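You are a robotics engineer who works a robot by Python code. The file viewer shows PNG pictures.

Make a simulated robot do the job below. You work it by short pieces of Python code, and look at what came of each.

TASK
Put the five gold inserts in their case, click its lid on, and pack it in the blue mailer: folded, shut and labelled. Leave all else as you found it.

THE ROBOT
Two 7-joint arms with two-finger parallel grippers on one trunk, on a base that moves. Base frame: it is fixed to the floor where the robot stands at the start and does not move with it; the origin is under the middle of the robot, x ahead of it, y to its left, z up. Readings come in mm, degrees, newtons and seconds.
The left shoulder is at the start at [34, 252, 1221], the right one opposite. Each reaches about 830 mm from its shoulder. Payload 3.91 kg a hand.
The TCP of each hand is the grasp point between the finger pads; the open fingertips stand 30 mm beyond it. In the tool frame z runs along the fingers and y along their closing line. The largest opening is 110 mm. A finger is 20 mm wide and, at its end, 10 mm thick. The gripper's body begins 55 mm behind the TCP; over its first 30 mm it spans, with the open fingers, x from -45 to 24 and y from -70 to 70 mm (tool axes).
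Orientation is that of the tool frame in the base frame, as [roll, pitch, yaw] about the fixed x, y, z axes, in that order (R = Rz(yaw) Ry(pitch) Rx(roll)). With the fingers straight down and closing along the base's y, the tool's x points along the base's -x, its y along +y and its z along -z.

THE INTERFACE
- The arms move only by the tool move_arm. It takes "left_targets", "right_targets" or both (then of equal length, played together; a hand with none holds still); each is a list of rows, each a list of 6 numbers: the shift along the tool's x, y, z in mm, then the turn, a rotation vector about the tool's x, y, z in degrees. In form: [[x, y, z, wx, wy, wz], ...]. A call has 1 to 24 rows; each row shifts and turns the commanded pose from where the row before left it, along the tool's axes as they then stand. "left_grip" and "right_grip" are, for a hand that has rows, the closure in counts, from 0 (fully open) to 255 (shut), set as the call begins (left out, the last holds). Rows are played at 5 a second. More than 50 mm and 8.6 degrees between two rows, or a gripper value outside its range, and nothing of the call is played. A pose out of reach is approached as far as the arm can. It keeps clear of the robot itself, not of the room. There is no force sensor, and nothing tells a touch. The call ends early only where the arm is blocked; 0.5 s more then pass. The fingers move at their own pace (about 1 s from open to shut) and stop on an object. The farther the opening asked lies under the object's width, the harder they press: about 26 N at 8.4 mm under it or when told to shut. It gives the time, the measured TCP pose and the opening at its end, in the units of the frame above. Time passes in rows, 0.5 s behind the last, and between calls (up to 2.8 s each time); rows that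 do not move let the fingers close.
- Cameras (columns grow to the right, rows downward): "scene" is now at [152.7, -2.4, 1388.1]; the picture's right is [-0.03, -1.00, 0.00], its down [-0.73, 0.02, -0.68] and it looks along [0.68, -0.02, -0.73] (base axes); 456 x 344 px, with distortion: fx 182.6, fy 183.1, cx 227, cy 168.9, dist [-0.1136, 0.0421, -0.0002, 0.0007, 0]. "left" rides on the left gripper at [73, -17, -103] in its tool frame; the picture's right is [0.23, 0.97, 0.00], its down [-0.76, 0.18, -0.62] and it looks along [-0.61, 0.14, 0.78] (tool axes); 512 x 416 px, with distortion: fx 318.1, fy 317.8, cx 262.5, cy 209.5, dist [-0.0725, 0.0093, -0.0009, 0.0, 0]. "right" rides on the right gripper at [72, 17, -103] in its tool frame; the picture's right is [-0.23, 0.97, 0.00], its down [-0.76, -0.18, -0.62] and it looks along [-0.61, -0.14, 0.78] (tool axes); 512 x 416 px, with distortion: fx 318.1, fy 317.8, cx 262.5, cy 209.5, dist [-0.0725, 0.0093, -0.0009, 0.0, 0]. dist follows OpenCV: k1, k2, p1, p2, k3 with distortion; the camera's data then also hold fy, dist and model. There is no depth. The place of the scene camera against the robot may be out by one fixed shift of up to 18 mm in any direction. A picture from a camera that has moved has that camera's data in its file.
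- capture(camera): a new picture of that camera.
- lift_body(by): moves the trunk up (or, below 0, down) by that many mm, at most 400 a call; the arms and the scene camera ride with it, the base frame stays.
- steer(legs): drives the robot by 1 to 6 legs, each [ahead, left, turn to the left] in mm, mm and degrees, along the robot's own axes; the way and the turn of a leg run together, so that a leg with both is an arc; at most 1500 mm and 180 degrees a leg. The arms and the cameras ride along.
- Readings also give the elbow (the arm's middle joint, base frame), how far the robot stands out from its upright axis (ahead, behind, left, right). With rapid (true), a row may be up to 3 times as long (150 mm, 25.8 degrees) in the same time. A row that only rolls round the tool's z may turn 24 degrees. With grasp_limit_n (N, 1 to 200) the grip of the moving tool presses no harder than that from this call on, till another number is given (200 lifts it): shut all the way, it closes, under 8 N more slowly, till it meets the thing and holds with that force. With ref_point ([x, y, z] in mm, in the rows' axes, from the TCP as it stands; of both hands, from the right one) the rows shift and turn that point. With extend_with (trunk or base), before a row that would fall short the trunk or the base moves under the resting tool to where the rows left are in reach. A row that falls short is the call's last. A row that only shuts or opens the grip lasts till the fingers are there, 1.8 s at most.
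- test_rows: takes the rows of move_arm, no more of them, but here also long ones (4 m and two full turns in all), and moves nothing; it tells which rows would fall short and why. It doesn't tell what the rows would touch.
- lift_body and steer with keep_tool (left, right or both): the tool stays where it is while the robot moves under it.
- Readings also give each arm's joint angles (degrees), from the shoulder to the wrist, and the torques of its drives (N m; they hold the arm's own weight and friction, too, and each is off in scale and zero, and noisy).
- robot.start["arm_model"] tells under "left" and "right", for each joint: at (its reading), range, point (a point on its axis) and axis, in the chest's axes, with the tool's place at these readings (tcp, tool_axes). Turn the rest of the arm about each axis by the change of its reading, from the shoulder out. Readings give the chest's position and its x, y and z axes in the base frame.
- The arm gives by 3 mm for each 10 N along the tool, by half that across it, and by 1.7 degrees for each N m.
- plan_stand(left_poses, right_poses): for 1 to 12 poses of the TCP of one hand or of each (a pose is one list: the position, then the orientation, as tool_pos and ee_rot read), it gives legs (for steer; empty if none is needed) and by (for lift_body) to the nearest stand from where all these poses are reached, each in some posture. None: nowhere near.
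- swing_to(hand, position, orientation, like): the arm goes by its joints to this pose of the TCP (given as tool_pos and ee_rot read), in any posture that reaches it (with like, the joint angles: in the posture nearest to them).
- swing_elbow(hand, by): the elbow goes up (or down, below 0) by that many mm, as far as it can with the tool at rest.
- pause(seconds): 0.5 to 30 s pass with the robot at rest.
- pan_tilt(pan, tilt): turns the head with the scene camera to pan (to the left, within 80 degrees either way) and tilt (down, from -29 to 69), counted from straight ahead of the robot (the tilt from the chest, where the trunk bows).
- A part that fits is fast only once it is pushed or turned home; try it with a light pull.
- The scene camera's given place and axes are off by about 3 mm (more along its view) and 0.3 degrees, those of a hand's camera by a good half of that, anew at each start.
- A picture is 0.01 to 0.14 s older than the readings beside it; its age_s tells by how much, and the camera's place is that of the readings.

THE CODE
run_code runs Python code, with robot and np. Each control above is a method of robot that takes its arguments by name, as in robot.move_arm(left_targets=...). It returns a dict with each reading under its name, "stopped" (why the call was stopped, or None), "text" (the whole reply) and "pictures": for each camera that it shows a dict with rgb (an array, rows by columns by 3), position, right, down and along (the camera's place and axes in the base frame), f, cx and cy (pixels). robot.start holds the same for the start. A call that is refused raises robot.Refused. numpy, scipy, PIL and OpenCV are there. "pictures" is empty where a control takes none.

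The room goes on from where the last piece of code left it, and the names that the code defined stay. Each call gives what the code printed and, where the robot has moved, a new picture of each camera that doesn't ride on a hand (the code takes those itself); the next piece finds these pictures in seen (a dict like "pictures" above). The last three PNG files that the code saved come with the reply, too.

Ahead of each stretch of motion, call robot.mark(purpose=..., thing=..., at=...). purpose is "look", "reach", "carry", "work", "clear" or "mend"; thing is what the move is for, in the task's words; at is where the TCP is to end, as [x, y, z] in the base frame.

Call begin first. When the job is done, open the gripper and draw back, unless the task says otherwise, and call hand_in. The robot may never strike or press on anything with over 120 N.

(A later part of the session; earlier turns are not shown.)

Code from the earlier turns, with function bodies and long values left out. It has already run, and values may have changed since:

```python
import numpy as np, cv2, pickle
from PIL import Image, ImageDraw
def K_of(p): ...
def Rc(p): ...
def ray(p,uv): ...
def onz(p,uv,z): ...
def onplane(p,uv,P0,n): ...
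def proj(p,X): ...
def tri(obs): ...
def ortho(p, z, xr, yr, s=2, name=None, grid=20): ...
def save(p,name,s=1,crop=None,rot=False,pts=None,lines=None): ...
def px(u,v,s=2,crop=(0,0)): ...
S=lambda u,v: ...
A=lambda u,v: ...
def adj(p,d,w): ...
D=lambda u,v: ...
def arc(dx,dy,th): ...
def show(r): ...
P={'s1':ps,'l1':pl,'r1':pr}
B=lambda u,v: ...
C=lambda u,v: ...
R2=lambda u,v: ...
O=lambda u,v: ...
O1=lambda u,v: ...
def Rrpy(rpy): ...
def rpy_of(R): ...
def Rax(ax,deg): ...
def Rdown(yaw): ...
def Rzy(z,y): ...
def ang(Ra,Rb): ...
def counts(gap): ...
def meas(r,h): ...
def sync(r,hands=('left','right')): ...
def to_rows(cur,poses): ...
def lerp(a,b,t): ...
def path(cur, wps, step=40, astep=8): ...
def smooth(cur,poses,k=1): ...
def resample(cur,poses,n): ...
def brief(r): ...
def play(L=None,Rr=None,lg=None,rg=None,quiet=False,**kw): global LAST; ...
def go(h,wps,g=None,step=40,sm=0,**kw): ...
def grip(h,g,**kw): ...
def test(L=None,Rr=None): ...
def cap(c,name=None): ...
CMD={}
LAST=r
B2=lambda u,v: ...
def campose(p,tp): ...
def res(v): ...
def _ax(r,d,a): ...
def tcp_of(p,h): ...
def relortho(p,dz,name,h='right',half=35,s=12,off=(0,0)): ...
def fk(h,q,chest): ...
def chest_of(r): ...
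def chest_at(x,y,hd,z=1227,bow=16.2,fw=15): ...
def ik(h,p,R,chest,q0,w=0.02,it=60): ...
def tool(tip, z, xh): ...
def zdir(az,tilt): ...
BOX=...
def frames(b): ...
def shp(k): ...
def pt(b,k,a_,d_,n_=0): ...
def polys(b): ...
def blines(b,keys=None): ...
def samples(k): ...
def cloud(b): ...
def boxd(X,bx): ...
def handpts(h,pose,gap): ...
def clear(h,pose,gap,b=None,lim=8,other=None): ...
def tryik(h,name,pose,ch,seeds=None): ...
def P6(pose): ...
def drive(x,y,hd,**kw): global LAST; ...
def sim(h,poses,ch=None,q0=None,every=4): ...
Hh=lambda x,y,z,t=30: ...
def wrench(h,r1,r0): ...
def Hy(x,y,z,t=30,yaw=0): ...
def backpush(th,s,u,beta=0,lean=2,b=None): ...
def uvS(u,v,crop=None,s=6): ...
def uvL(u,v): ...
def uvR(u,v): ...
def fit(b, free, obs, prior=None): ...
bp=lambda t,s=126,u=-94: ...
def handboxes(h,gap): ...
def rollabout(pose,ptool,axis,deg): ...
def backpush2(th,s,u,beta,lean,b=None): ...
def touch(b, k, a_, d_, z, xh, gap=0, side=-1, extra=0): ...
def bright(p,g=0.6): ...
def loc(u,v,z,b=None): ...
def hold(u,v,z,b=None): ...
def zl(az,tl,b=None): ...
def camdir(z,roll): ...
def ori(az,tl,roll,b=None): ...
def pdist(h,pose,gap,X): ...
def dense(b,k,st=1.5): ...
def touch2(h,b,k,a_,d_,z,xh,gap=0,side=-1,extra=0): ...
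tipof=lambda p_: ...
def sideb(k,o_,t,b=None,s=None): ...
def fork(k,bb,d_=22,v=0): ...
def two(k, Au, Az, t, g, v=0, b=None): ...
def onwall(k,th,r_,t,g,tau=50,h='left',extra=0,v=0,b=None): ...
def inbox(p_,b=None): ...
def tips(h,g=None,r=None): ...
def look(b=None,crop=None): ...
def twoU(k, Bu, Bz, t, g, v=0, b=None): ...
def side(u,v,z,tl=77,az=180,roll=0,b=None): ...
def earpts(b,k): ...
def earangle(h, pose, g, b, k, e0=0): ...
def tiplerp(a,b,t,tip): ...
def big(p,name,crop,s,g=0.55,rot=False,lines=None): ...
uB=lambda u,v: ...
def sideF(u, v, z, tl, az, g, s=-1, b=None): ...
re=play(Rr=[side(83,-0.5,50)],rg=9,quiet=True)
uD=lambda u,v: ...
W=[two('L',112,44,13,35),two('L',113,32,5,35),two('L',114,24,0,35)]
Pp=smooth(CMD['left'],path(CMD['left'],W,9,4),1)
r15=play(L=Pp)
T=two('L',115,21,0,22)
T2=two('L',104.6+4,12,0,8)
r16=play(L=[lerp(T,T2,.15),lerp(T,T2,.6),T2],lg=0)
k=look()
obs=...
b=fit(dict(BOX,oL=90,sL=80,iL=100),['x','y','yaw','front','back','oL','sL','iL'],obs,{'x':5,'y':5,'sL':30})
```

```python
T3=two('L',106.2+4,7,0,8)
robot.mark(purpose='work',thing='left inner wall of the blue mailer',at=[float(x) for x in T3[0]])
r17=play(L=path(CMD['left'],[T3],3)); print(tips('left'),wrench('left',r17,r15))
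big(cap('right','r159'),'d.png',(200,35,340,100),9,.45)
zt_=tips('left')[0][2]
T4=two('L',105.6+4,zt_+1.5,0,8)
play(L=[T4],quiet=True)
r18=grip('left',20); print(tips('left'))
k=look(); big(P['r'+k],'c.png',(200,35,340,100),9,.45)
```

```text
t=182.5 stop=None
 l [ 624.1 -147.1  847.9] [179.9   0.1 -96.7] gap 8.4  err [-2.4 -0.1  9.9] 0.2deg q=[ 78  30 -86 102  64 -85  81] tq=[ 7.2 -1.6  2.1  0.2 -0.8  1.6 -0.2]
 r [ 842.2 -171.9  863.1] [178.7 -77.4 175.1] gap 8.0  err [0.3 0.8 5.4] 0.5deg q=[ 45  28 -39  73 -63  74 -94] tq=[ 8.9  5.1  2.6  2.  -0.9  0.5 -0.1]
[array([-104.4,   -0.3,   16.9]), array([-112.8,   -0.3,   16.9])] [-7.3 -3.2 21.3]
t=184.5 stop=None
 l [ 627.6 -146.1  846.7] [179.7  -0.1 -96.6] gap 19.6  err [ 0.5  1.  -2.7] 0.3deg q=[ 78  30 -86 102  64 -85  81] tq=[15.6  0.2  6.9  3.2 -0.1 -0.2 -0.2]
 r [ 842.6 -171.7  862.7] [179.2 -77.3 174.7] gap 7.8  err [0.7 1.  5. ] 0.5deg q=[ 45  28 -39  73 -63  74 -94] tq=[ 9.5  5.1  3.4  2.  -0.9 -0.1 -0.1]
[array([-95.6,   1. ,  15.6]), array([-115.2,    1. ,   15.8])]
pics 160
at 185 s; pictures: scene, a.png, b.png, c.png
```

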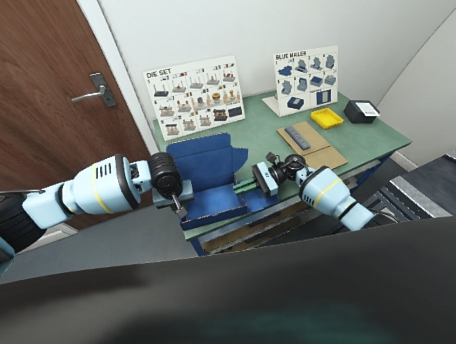

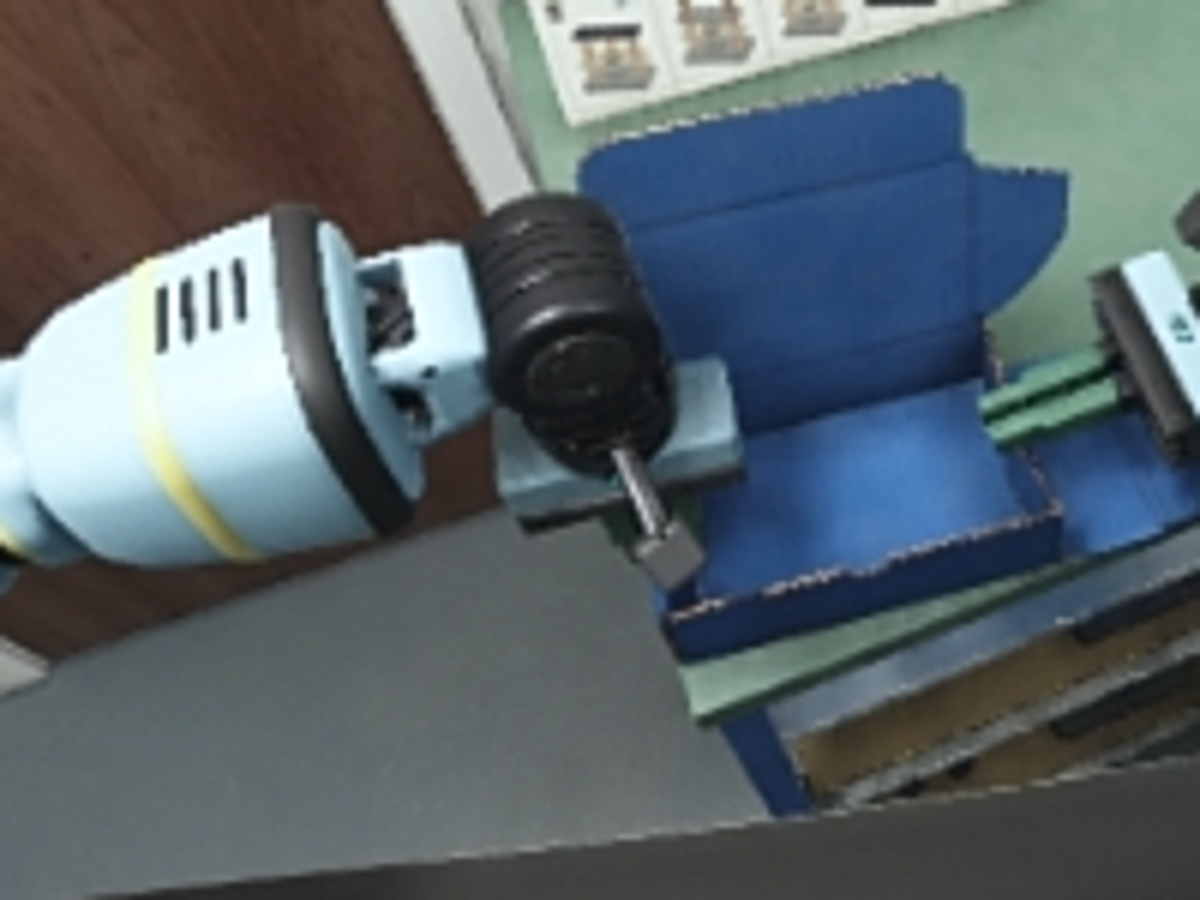

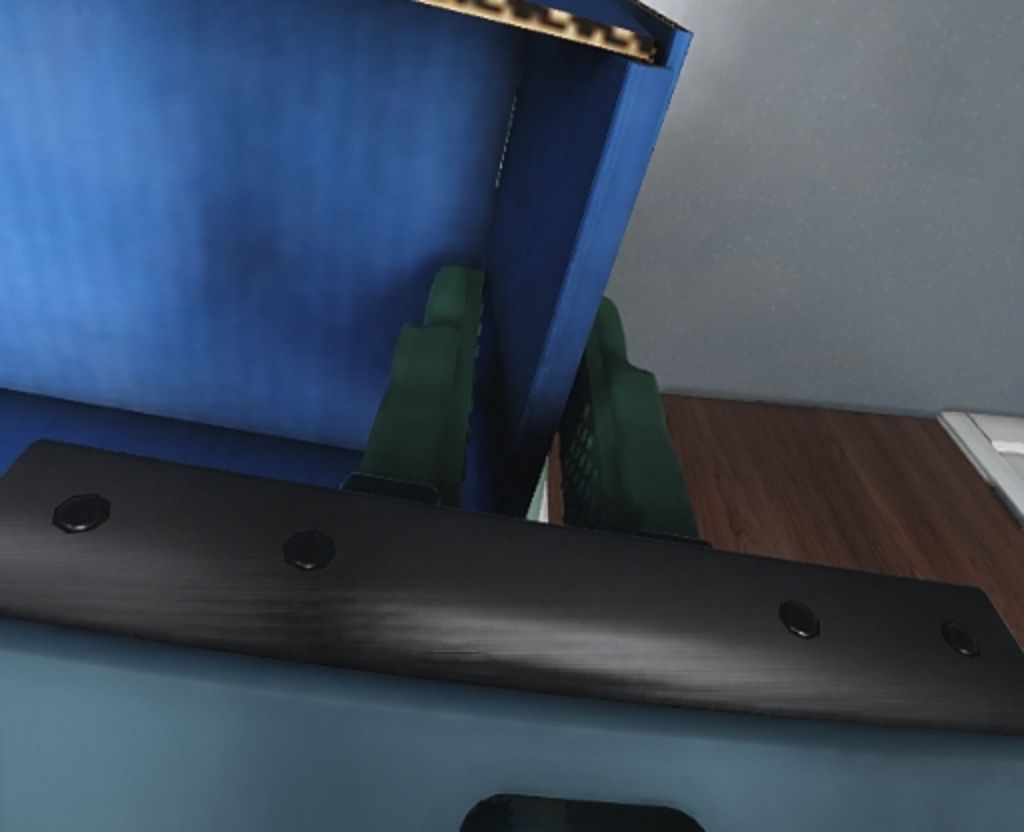

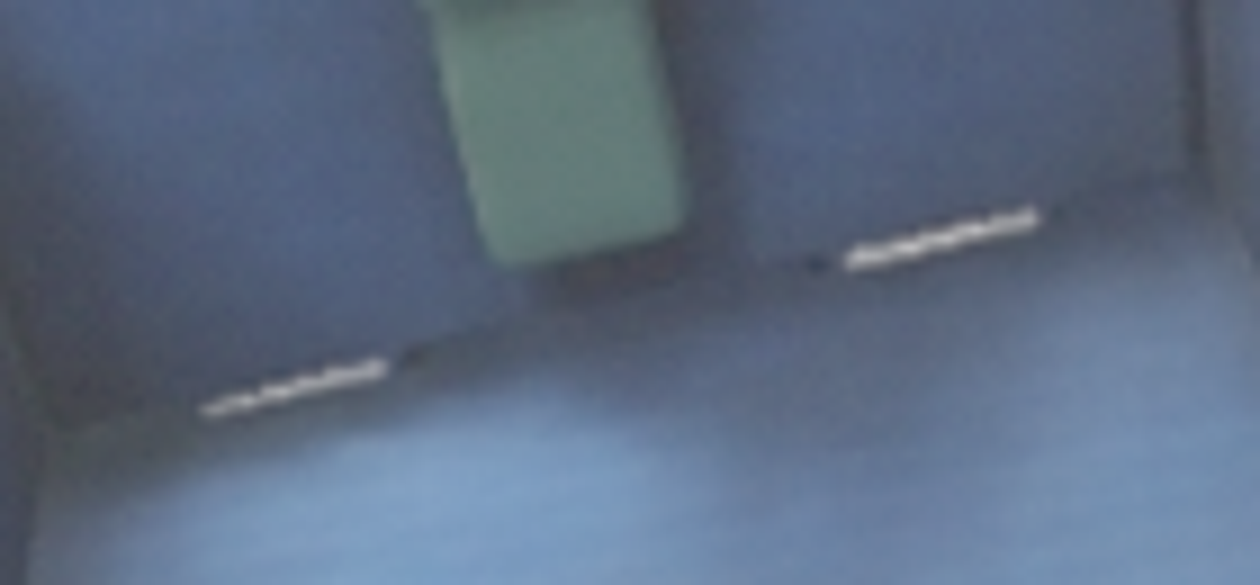

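```python
def stack(L,name):
    ims=[Image.open(f).copy() if isinstance(f,str) else f for f in L]; I=Image.new('RGB',(max(i.width for i in ims),sum(i.height for i in ims))); y=0
    for i in ims: I.paste(i,(0,y)); y+=i.height
    I.save(name)
L=[]
for n in('r150','r156','r159','r160'):
    big(P[n],'t.png',(200,45,340,90),9,.45); L.append(Image.open('t.png').copy())
stack(L,'a.png')
# slot geometry from the right-hand slot seen close up
bb=dict(BOX,x=736.0,y=-165.6,yaw=-8.3)
pp=P['r100']; Q=[onz(pp,uvL(*q),802.1) for q in((233,131),(254,127),(303,254),(283,257),(180,42),(310,365))]
print(np.array([inbox(q,bb) for q in Q]))
```

```text
[[103.3 -51.3   1.1]
 [ 98.7 -51.1   1.1]
 [ 99.1 -23.1   1.1]
 [103.9 -23.2   1.1]
 [106.5 -68.6   1.1]
 [108.8   6.    1.1]]
at 185 s; pictures: t.png, a.png
```

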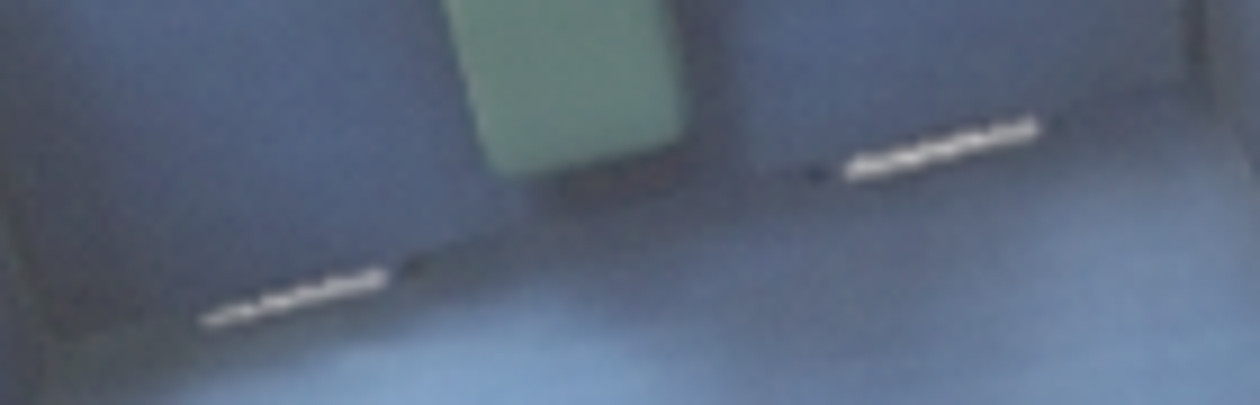

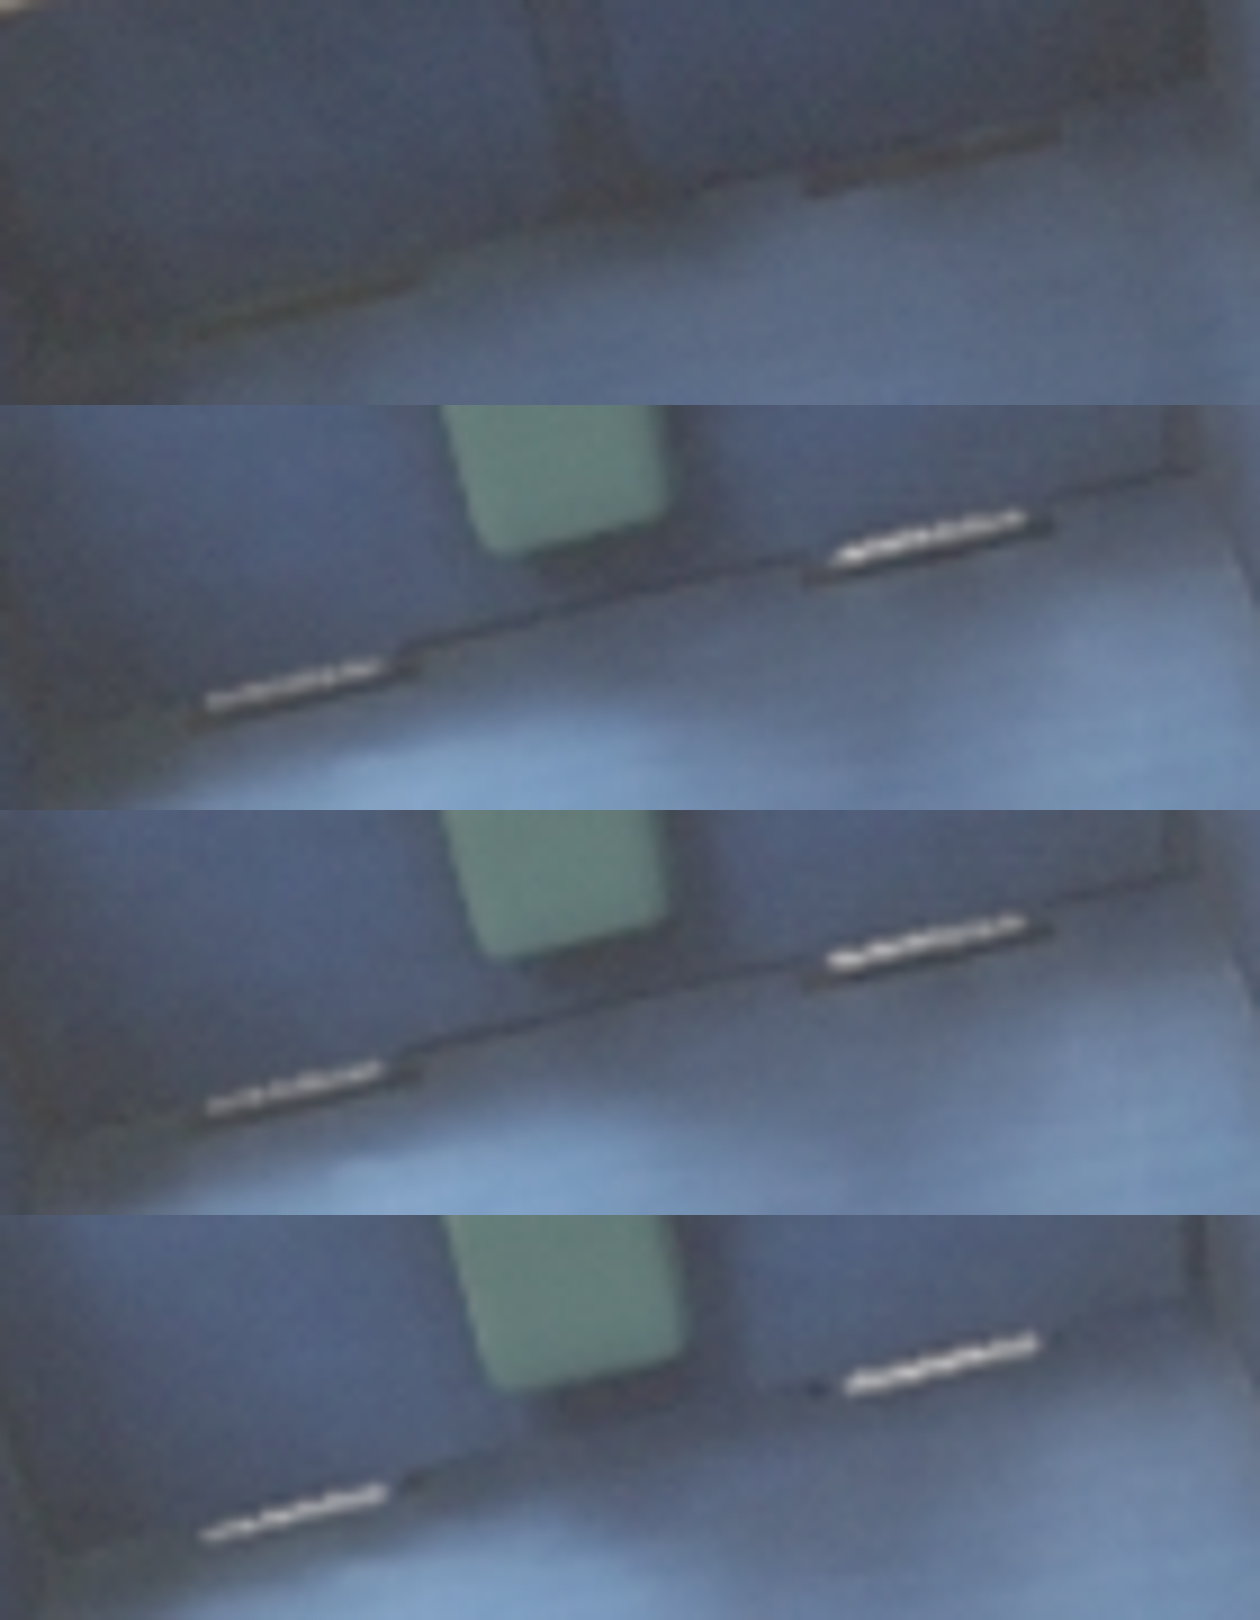

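```python
def palm(k,u,v,z,al,b=None):
    o,U,V,N=frames(b or BOX)['base']; a=np.radians(al); s=-1 if k=='L' else 1
    return tool(loc(s*abs(u),v,z,b),V*np.sin(a)-N*np.cos(a),-V*np.cos(a)-N*np.sin(a))
bb=dict(BOX,oL=90,sL=78,iL=102)
W=[palm('L',105.6,16,21,21),palm('L',105.6,32,25,42)]
Pp=path(CMD['left'],W,20,8)
for p_ in Pp: print(clear('left',p_,20,bb,10,('right',meas(LAST,'right'),8)))
test(L=Pp); q=sim('left',Pp,every=2)
```

```text
['earFL:tip- 7', 'earBL:tip- 7', 'oL:fing+ 8', 'sL:fing- 6', 'iL:fing- 6']
['earFL:fing- 7', 'earBL:tip- 7', 'oL:fing+ 8', 'sL:fing- 6', 'iL:fing- 6']
['earFL:fing- 7', 'earBL:tip- 7', 'oL:fing+ 8', 'sL:fing- 6', 'iL:fing- 6']
['earFL:fing- 8', 'earBL:fing- 7', 'oL:root+ 8', 'sL:fing- 6', 'iL:fing- 6']
['earFL:fing- 8', 'earBL:fing- 7', 'oL:root+ 8', 'sL:root- 6', 'iL:fing- 6']
['earFL:fing- 8', 'earBL:fing- 7', 'oL:root+ 8', 'sL:root- 6', 'iL:fing- 6']
every row is in reach
   0 [ 79  31 -89 106  57 -84  86] el [ 320 -188 1081] 
   2 [ 78  31 -93 112  40 -84  94] el [ 316 -191 1077] 
   4 [ 75  31 -96 115  21 -88 100] el [ 316 -200 1060] 
   5 [ 72  30 -97 116  11 -90 101] el [ 316 -207 1048]
at 185 s; pictures: scene
```

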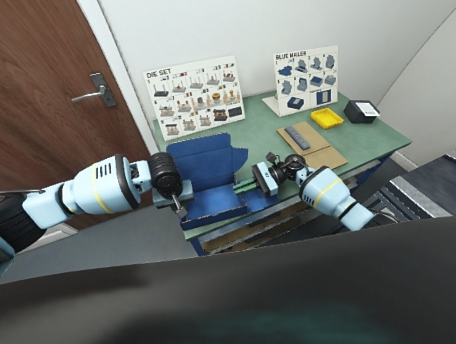

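```python
robot.mark(purpose='work',thing='left inner wall of the blue mailer',at=[float(x) for x in Pp[-1][0]])
play(L=Pp,quiet=True)
r19=grip('left',6.5); print(tips('left'))
k=look(); big(P['r'+k],'c.png',(200,35,340,100),9,.45)
```

```text
t=187.2 stop=None
 l [ 627.5 -136.3  847.9] [-179.3   41.9  -97. ] gap 11.1  err [-1.  -1.1 -0.4] 1.0deg q=[  75   31 -101  116   13  -88  104] tq=[15.3 -1.   5.3  3.  -0.8 -0.2 -0.1]
 r [ 842.7 -171.3  862.8] [179.3 -77.5 174.4] gap 8.4  err [0.8 1.4 5.1] 0.5deg q=[ 45  28 -39  73 -62  74 -94] tq=[ 9.1  5.6  2.6  2.2 -1.   0.1 -0.1]
[array([-100.4,   30.7,   24.6]), array([-111.5,   30.9,   24.5])]
pics 163
at 188 s; pictures: scene, a.png, b.png, c.png
```

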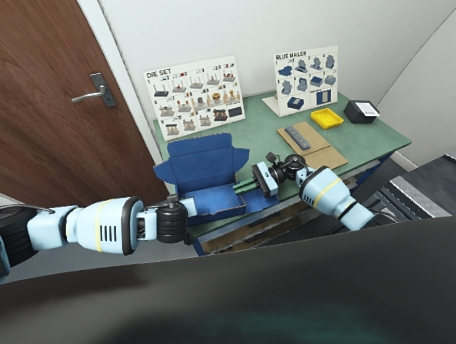

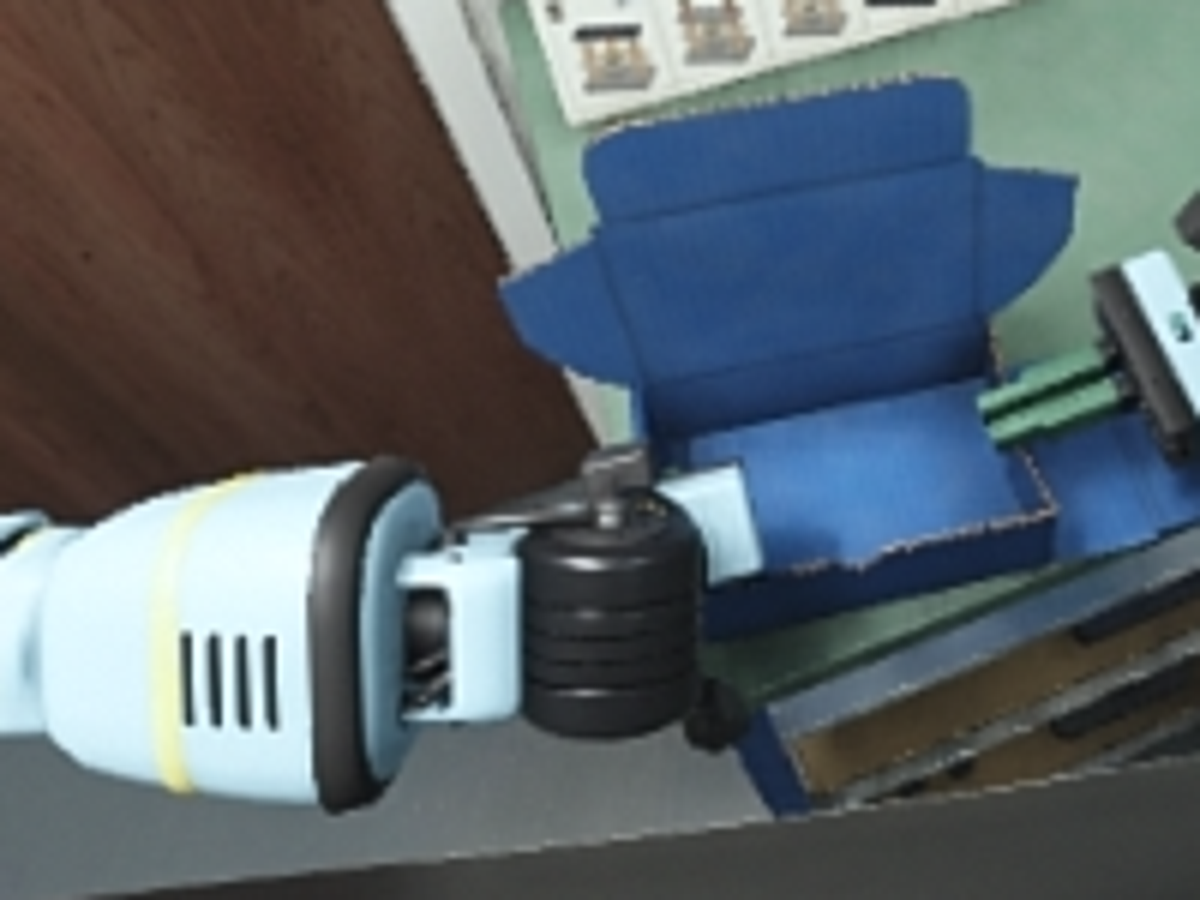

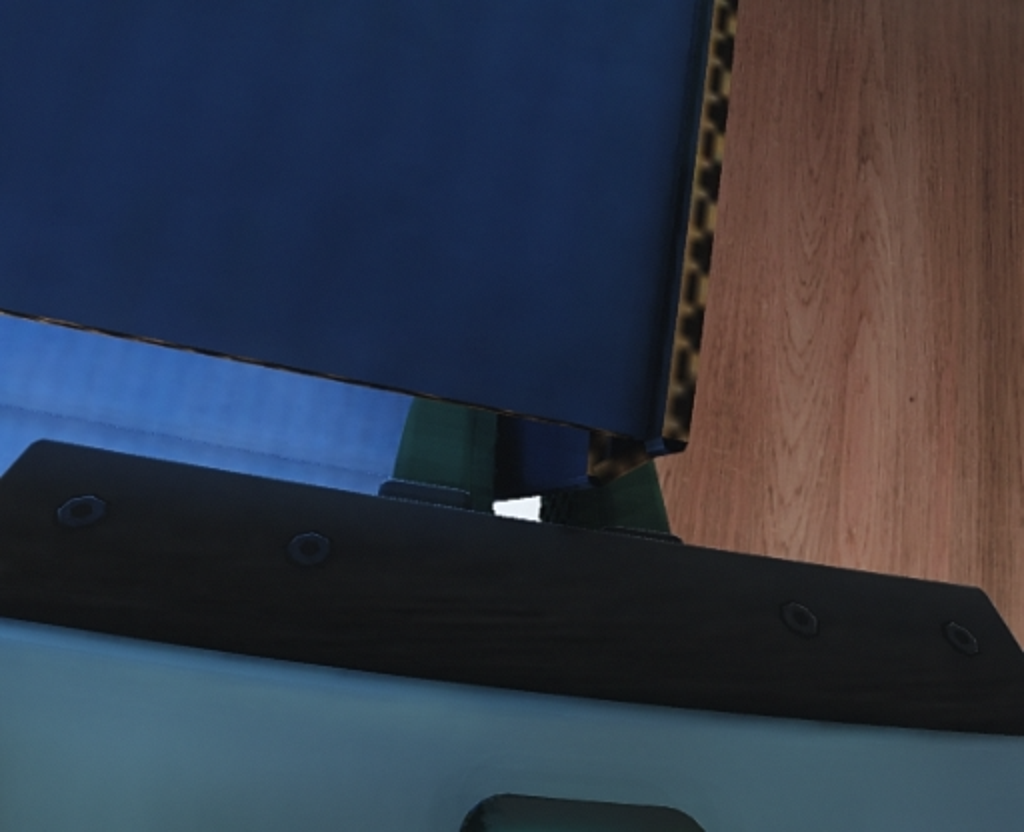

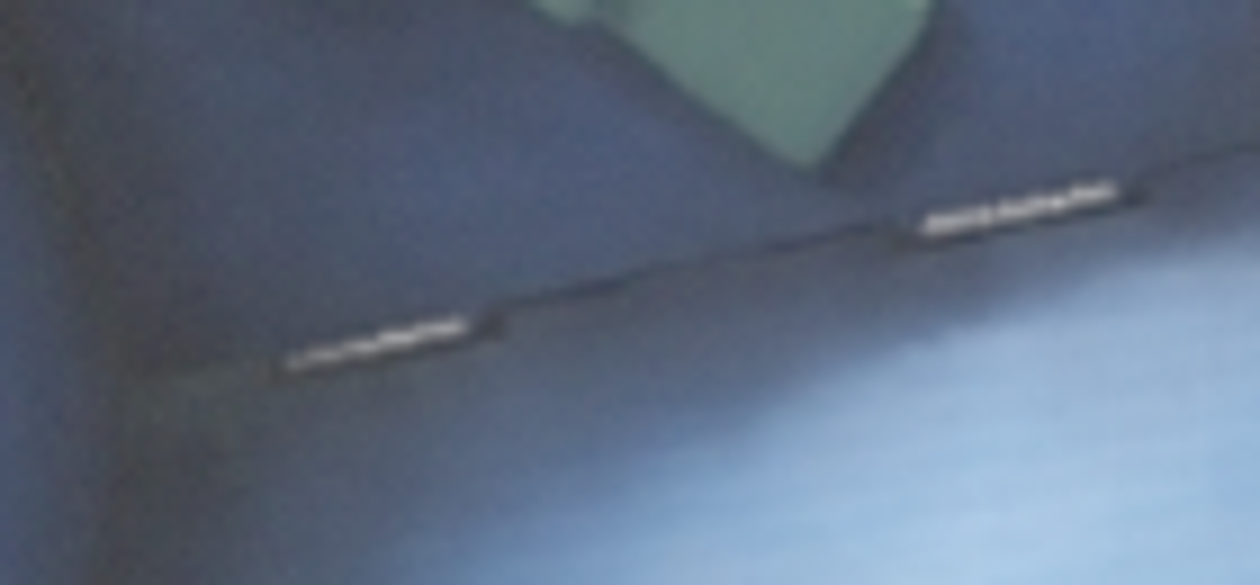

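```python
save(P['r163'],'c.png',2,rot=True)
u9=lambda u,v: px(u,v,9,(200,35))
obs=[('s163','lid',-97.5,130,uvS(596,228)),('s163','lid',97.5,130,uvS(978,160)),('s163','dustL',104,54,uvS(499,286)),('s163','dustR',104,54,uvS(1078,180)),('s163','front',105.2,62,uvS(1057,514)),
('r163','iL',-45,64.5,u9(290,368)),('r163','iL',-24,64.5,u9(468,332)),('r163','iL',45,64.5,u9(1115,196)),('r163','iL',24,64.5,u9(922,234)),('r163','base',-107.5,-67,u9(115,385)),
('l163','oL',-68,63.5,uvL(674,446)),('l163','iL',-64,0,uvL(592,482)),('l163','front',-105.2,62,uvL(650,437))]
b=fit(dict(BOX,oL=90,sL=55,iL=125),['x','y','yaw','front','back','oL','sL','iL'],obs,{'x':5,'y':5,'sL':30})
print(inbox(pt(b,'iL',0,64.5),b),inbox(pt(b,'iL',0,0),b))
m=meas(LAST,'left'); print([inbox(m[0]+m[1]@[0,s*5.5,z],b) for z in(30,-40) for s in(-1,1)])
save(P['r163'],'b.png',2,rot=True,lines=blines(b))
```

```text
{'x': '731.0±1.8', 'y': '-157.3±2.7', 'yaw': '-9.5±0.4', 'front': '94.3±2.1', 'back': '88.5±1.0', 'oL': '92.1±0.8', 'sL': '57.6±3.7', 'iL': '121.1±3.9'} res [1.3 1.  0.5 0.3 0.7 0.1 0.8 0.5 0.9 0.7 1.8 2.5 0.1]
[-100.5    0.     2.2] [-99.5   0.   66.7]
[array([-100.6,   23.7,   24.6]), array([-111.6,   23.3,   24.5]), array([-99.4, -23. ,  76.7]), array([-110.4,  -23.4,   76.6])]
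at 188 s; pictures: c.png, b.png
```

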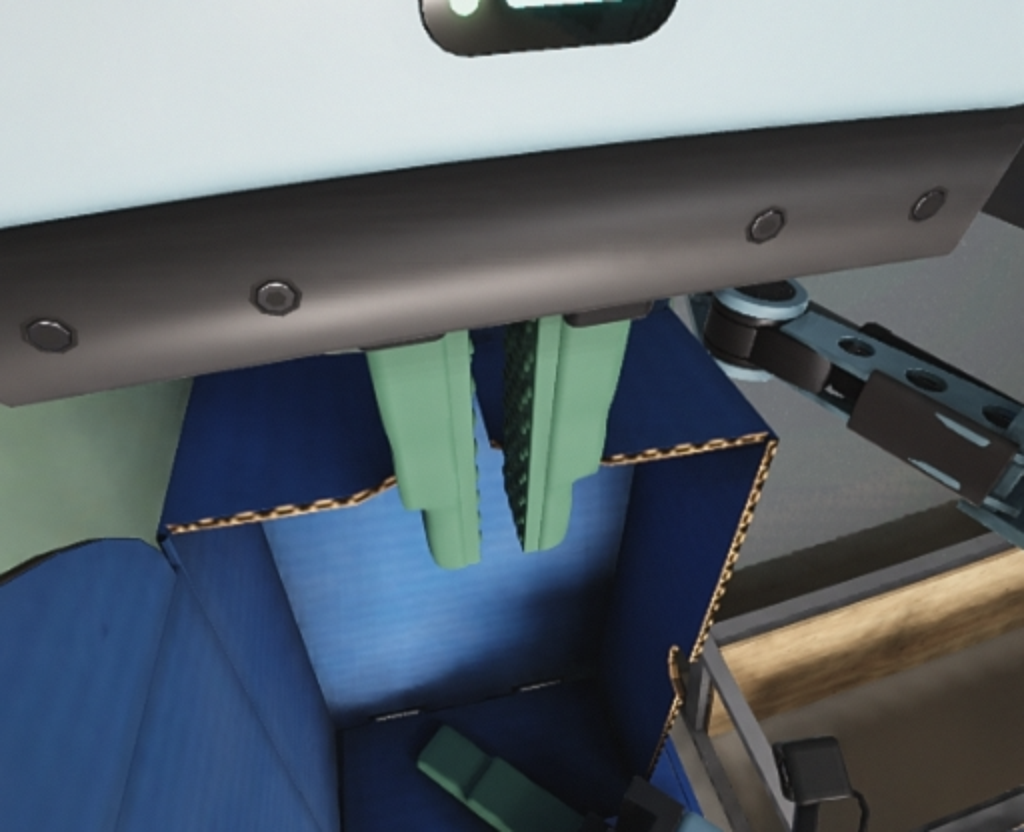

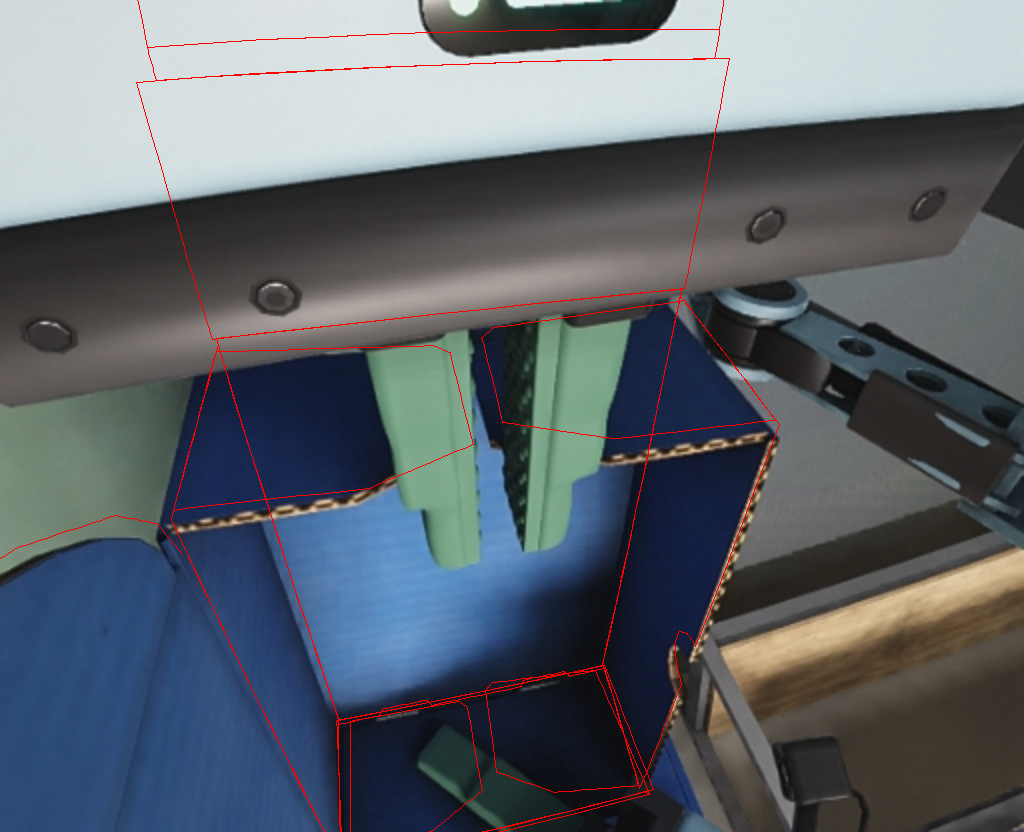

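```python
c=loc(-105.6,10,45); Q=Rax([0,0,1],-2.2); p0=CMD['left']
p1=(c+Q@(p0[0]-c),Q@p0[1])
W=[(p1[0]-[0,0,4],p1[1]),(p1[0]-[0,0,9],p1[1]),(p1[0]-[0,0,14],p1[1])]
robot.mark(purpose='work',thing='left inner wall of the blue mailer',at=[float(x) for x in W[-1][0]])
r20=play(L=W); print(tips('left'),wrench('left',r20,r19))
k=look(); big(P['r'+k],'c.png',(200,35,360,100),8,.45)
```

```text
t=188.7 stop=None
 l [ 627.7 -136.2  841.8] [-179.8   42.1  -98.4] gap 9.7  err [-0.8 -1.   7.5] 0.3deg q=[  75   31 -101  116   12  -87  103] tq=[ 6.2 -0.7  0.   0.2  1.4  1.4 -0.1]
 r [ 842.6 -171.5  862.8] [178.9 -77.5 174.7] gap 8.3  err [0.7 1.2 5.1] 0.6deg q=[ 45  28 -39  72 -62  74 -94] tq=[ 7.6  5.9  2.3  2.4 -1.1  0.5  0. ]
[array([-100.7,   30.8,   18.6]), array([-110.4,   31.1,   18.5])] [-5.7 -3.4 22.1]
pics 166
at 189 s; pictures: scene, a.png, b.png, c.png
```

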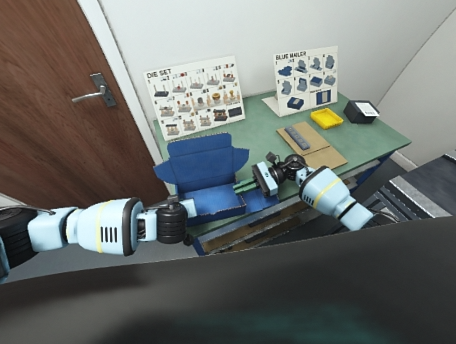

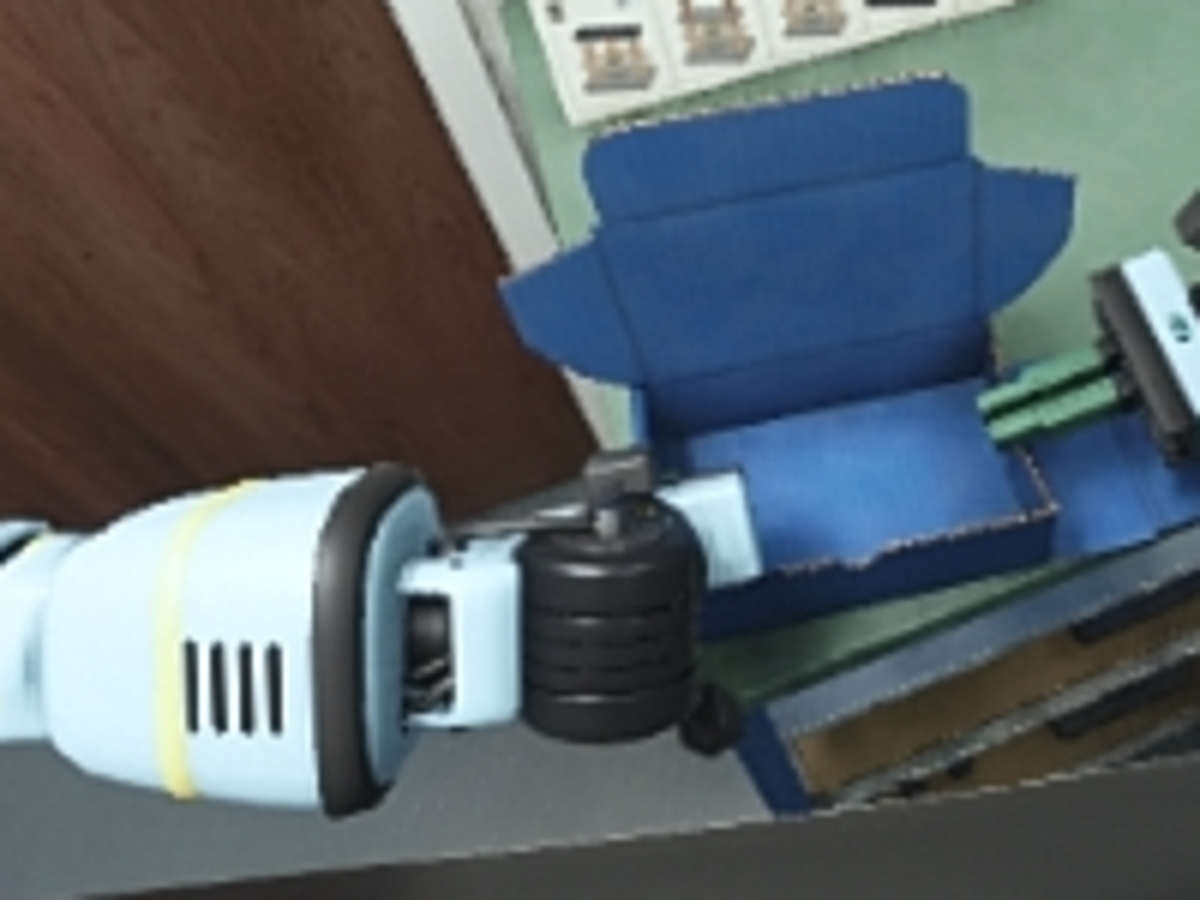

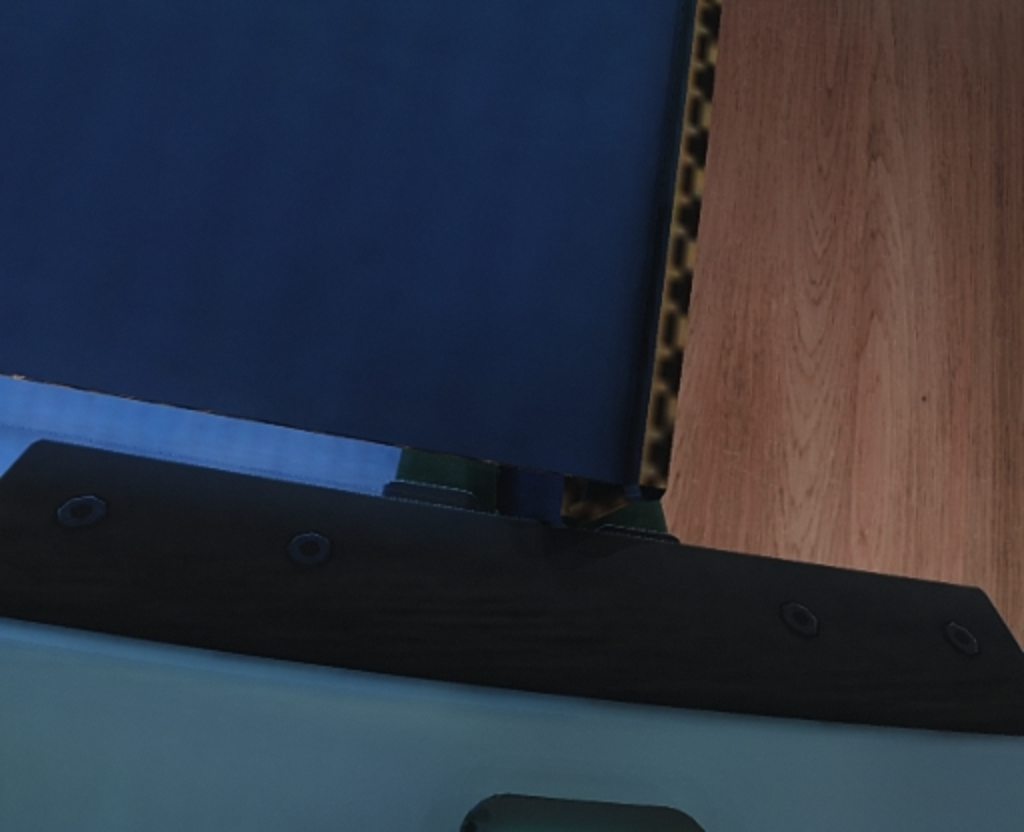

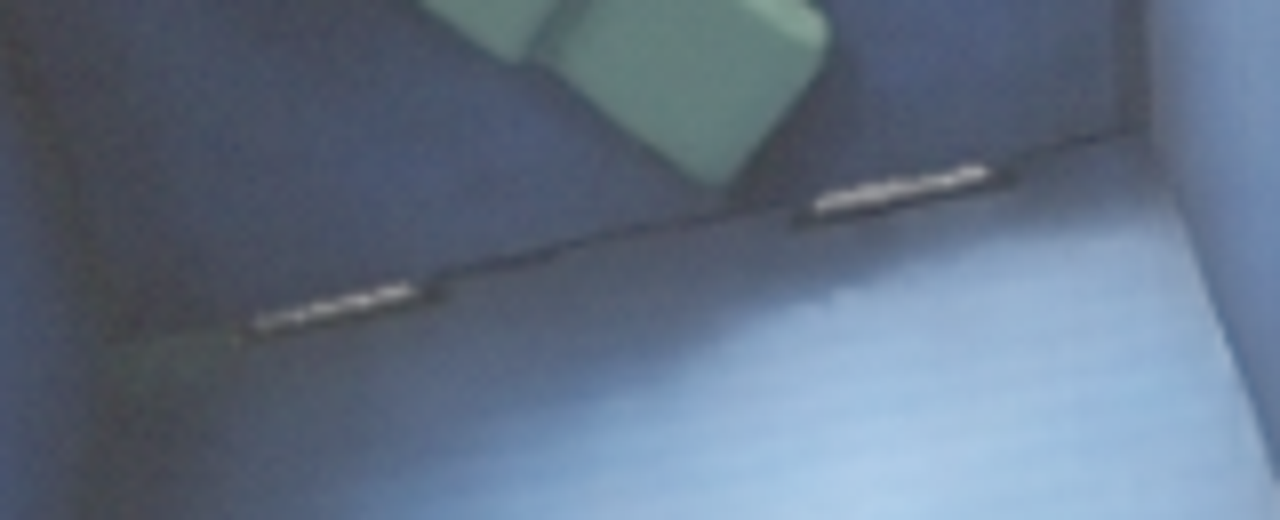

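```python
p0=CMD['left']
r21=play(L=[(p0[0]-[0,0,3],p0[1]),(p0[0]-[0,0,6],p0[1])]); print(tips('left'),wrench('left',r21,r19))
k=look(); L=[]
for n in('r163','r166','r'+k):
    big(P[n],'t.png',(200,45,360,90),8,.45); L.append(Image.open('t.png').copy())
stack(L,'c.png'); big(P['l'+k],'a.png',(230,200,370,290),8,.45); big(P['l166'],'b.png',(230,200,370,290),8,.45)
```

```text
t=189.4 stop=None
 l [ 627.7 -135.1  840. ] [-179.9   41.1  -98.3] gap 9.7  err [-0.8  0.1 11.7] 1.0deg q=[  75   31 -100  115   13  -86  103] tq=[ 2.8 -1.5 -1.5 -0.9  1.4  1.8 -0.1]
 r [ 842.6 -171.7  862.8] [178.8 -77.4 174.8] gap 8.4  err [0.7 1.  5.1] 0.5deg q=[ 45  28 -39  72 -63  74 -94] tq=[ 7.9  5.5  2.2  2.6 -0.9  0.8 -0. ]
[array([-100.9,   31.5,   16.4]), array([-110.6,   31.8,   16.4])] [-7.8 -5.9 27.9]
pics 169
at 189 s; pictures: scene, c.png, a.png, b.png
```

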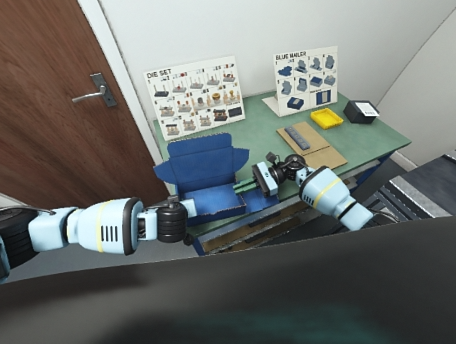

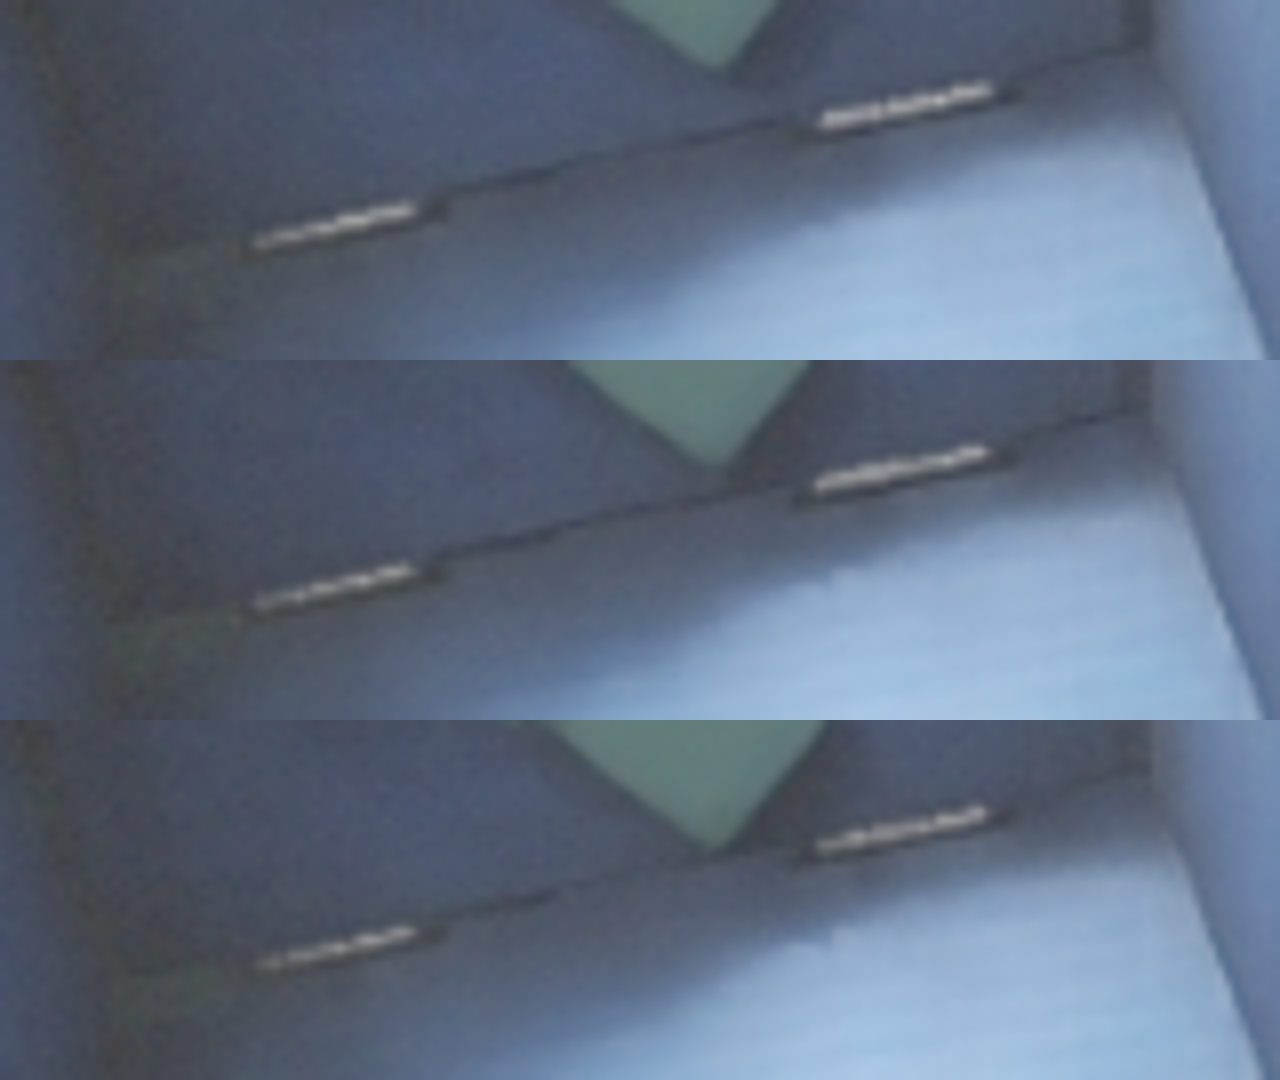

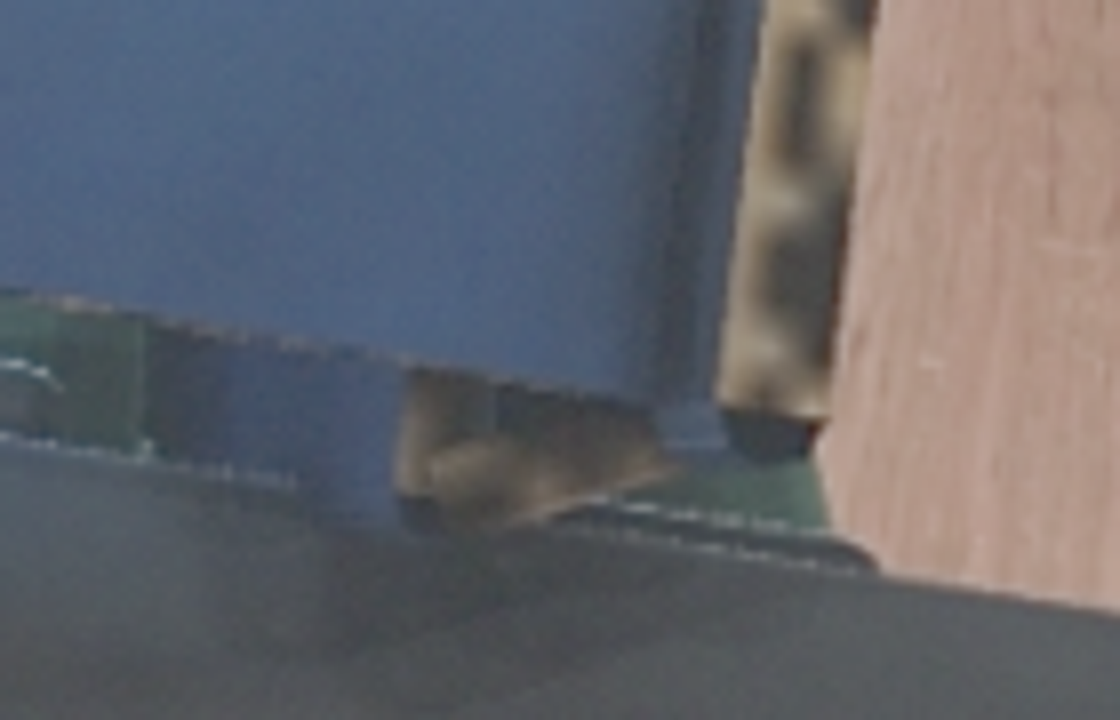

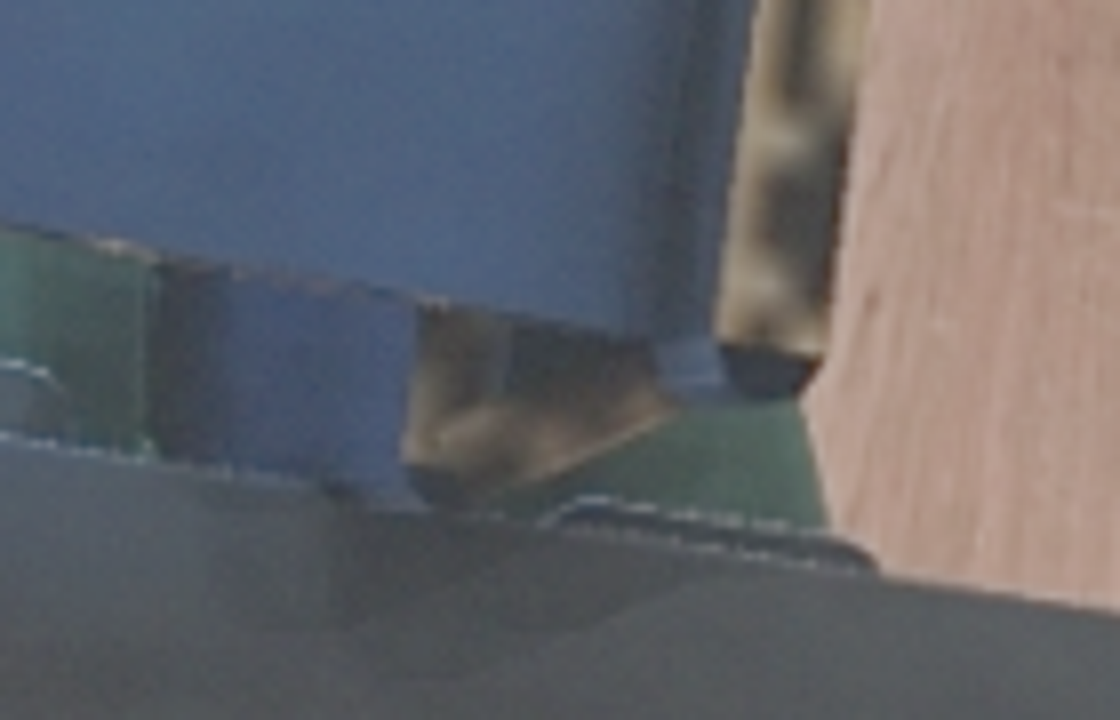

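```python
o,U,V,N=frames(dict(BOX,yaw=-9))['base']; p0=CMD['left']
r22=play(L=[(p0[0]-2*U,p0[1]),(p0[0]-3.5*U-[0,0,2],p0[1]),(p0[0]-3.5*U-[0,0,3],p0[1])],lg=0); print(tips('left'),wrench('left',r22,r19))
k=look(); L=[]
for n in('r166','r169','r'+k):
    big(P[n],'t.png',(200,45,360,90),8,.45); L.append(Image.open('t.png').copy())
stack(L,'c.png'); big(P['l'+k],'a.png',(230,200,370,290),8,.45); save(P['r'+k],'b.png',2,rot=True)
```

```text
t=190.0 stop=None
 l [ 627.7 -135.2  839.7] [-179.9   41.2  -98.6] gap 9.0  err [ 2.6 -0.5 14.4] 0.8deg q=[  74   31 -100  115   13  -86  102] tq=[ 1.   1.6 -3.7 -2.1  2.1  1.1 -0.2]
 r [ 842.7 -172.1  862.6] [179.1 -77.4 174.6] gap 8.0  err [0.8 0.6 4.9] 0.5deg q=[ 45  28 -39  73 -63  74 -94] tq=[ 8.6  5.2  2.6  2.2 -0.9  0.7 -0.1]
[array([-101.1,   31.4,   16.1]), array([-110.1,   31.8,   16.1])] [-3.9 -6.2 31.5]
pics 172
at 190 s; pictures: scene, c.png, a.png, b.png
```

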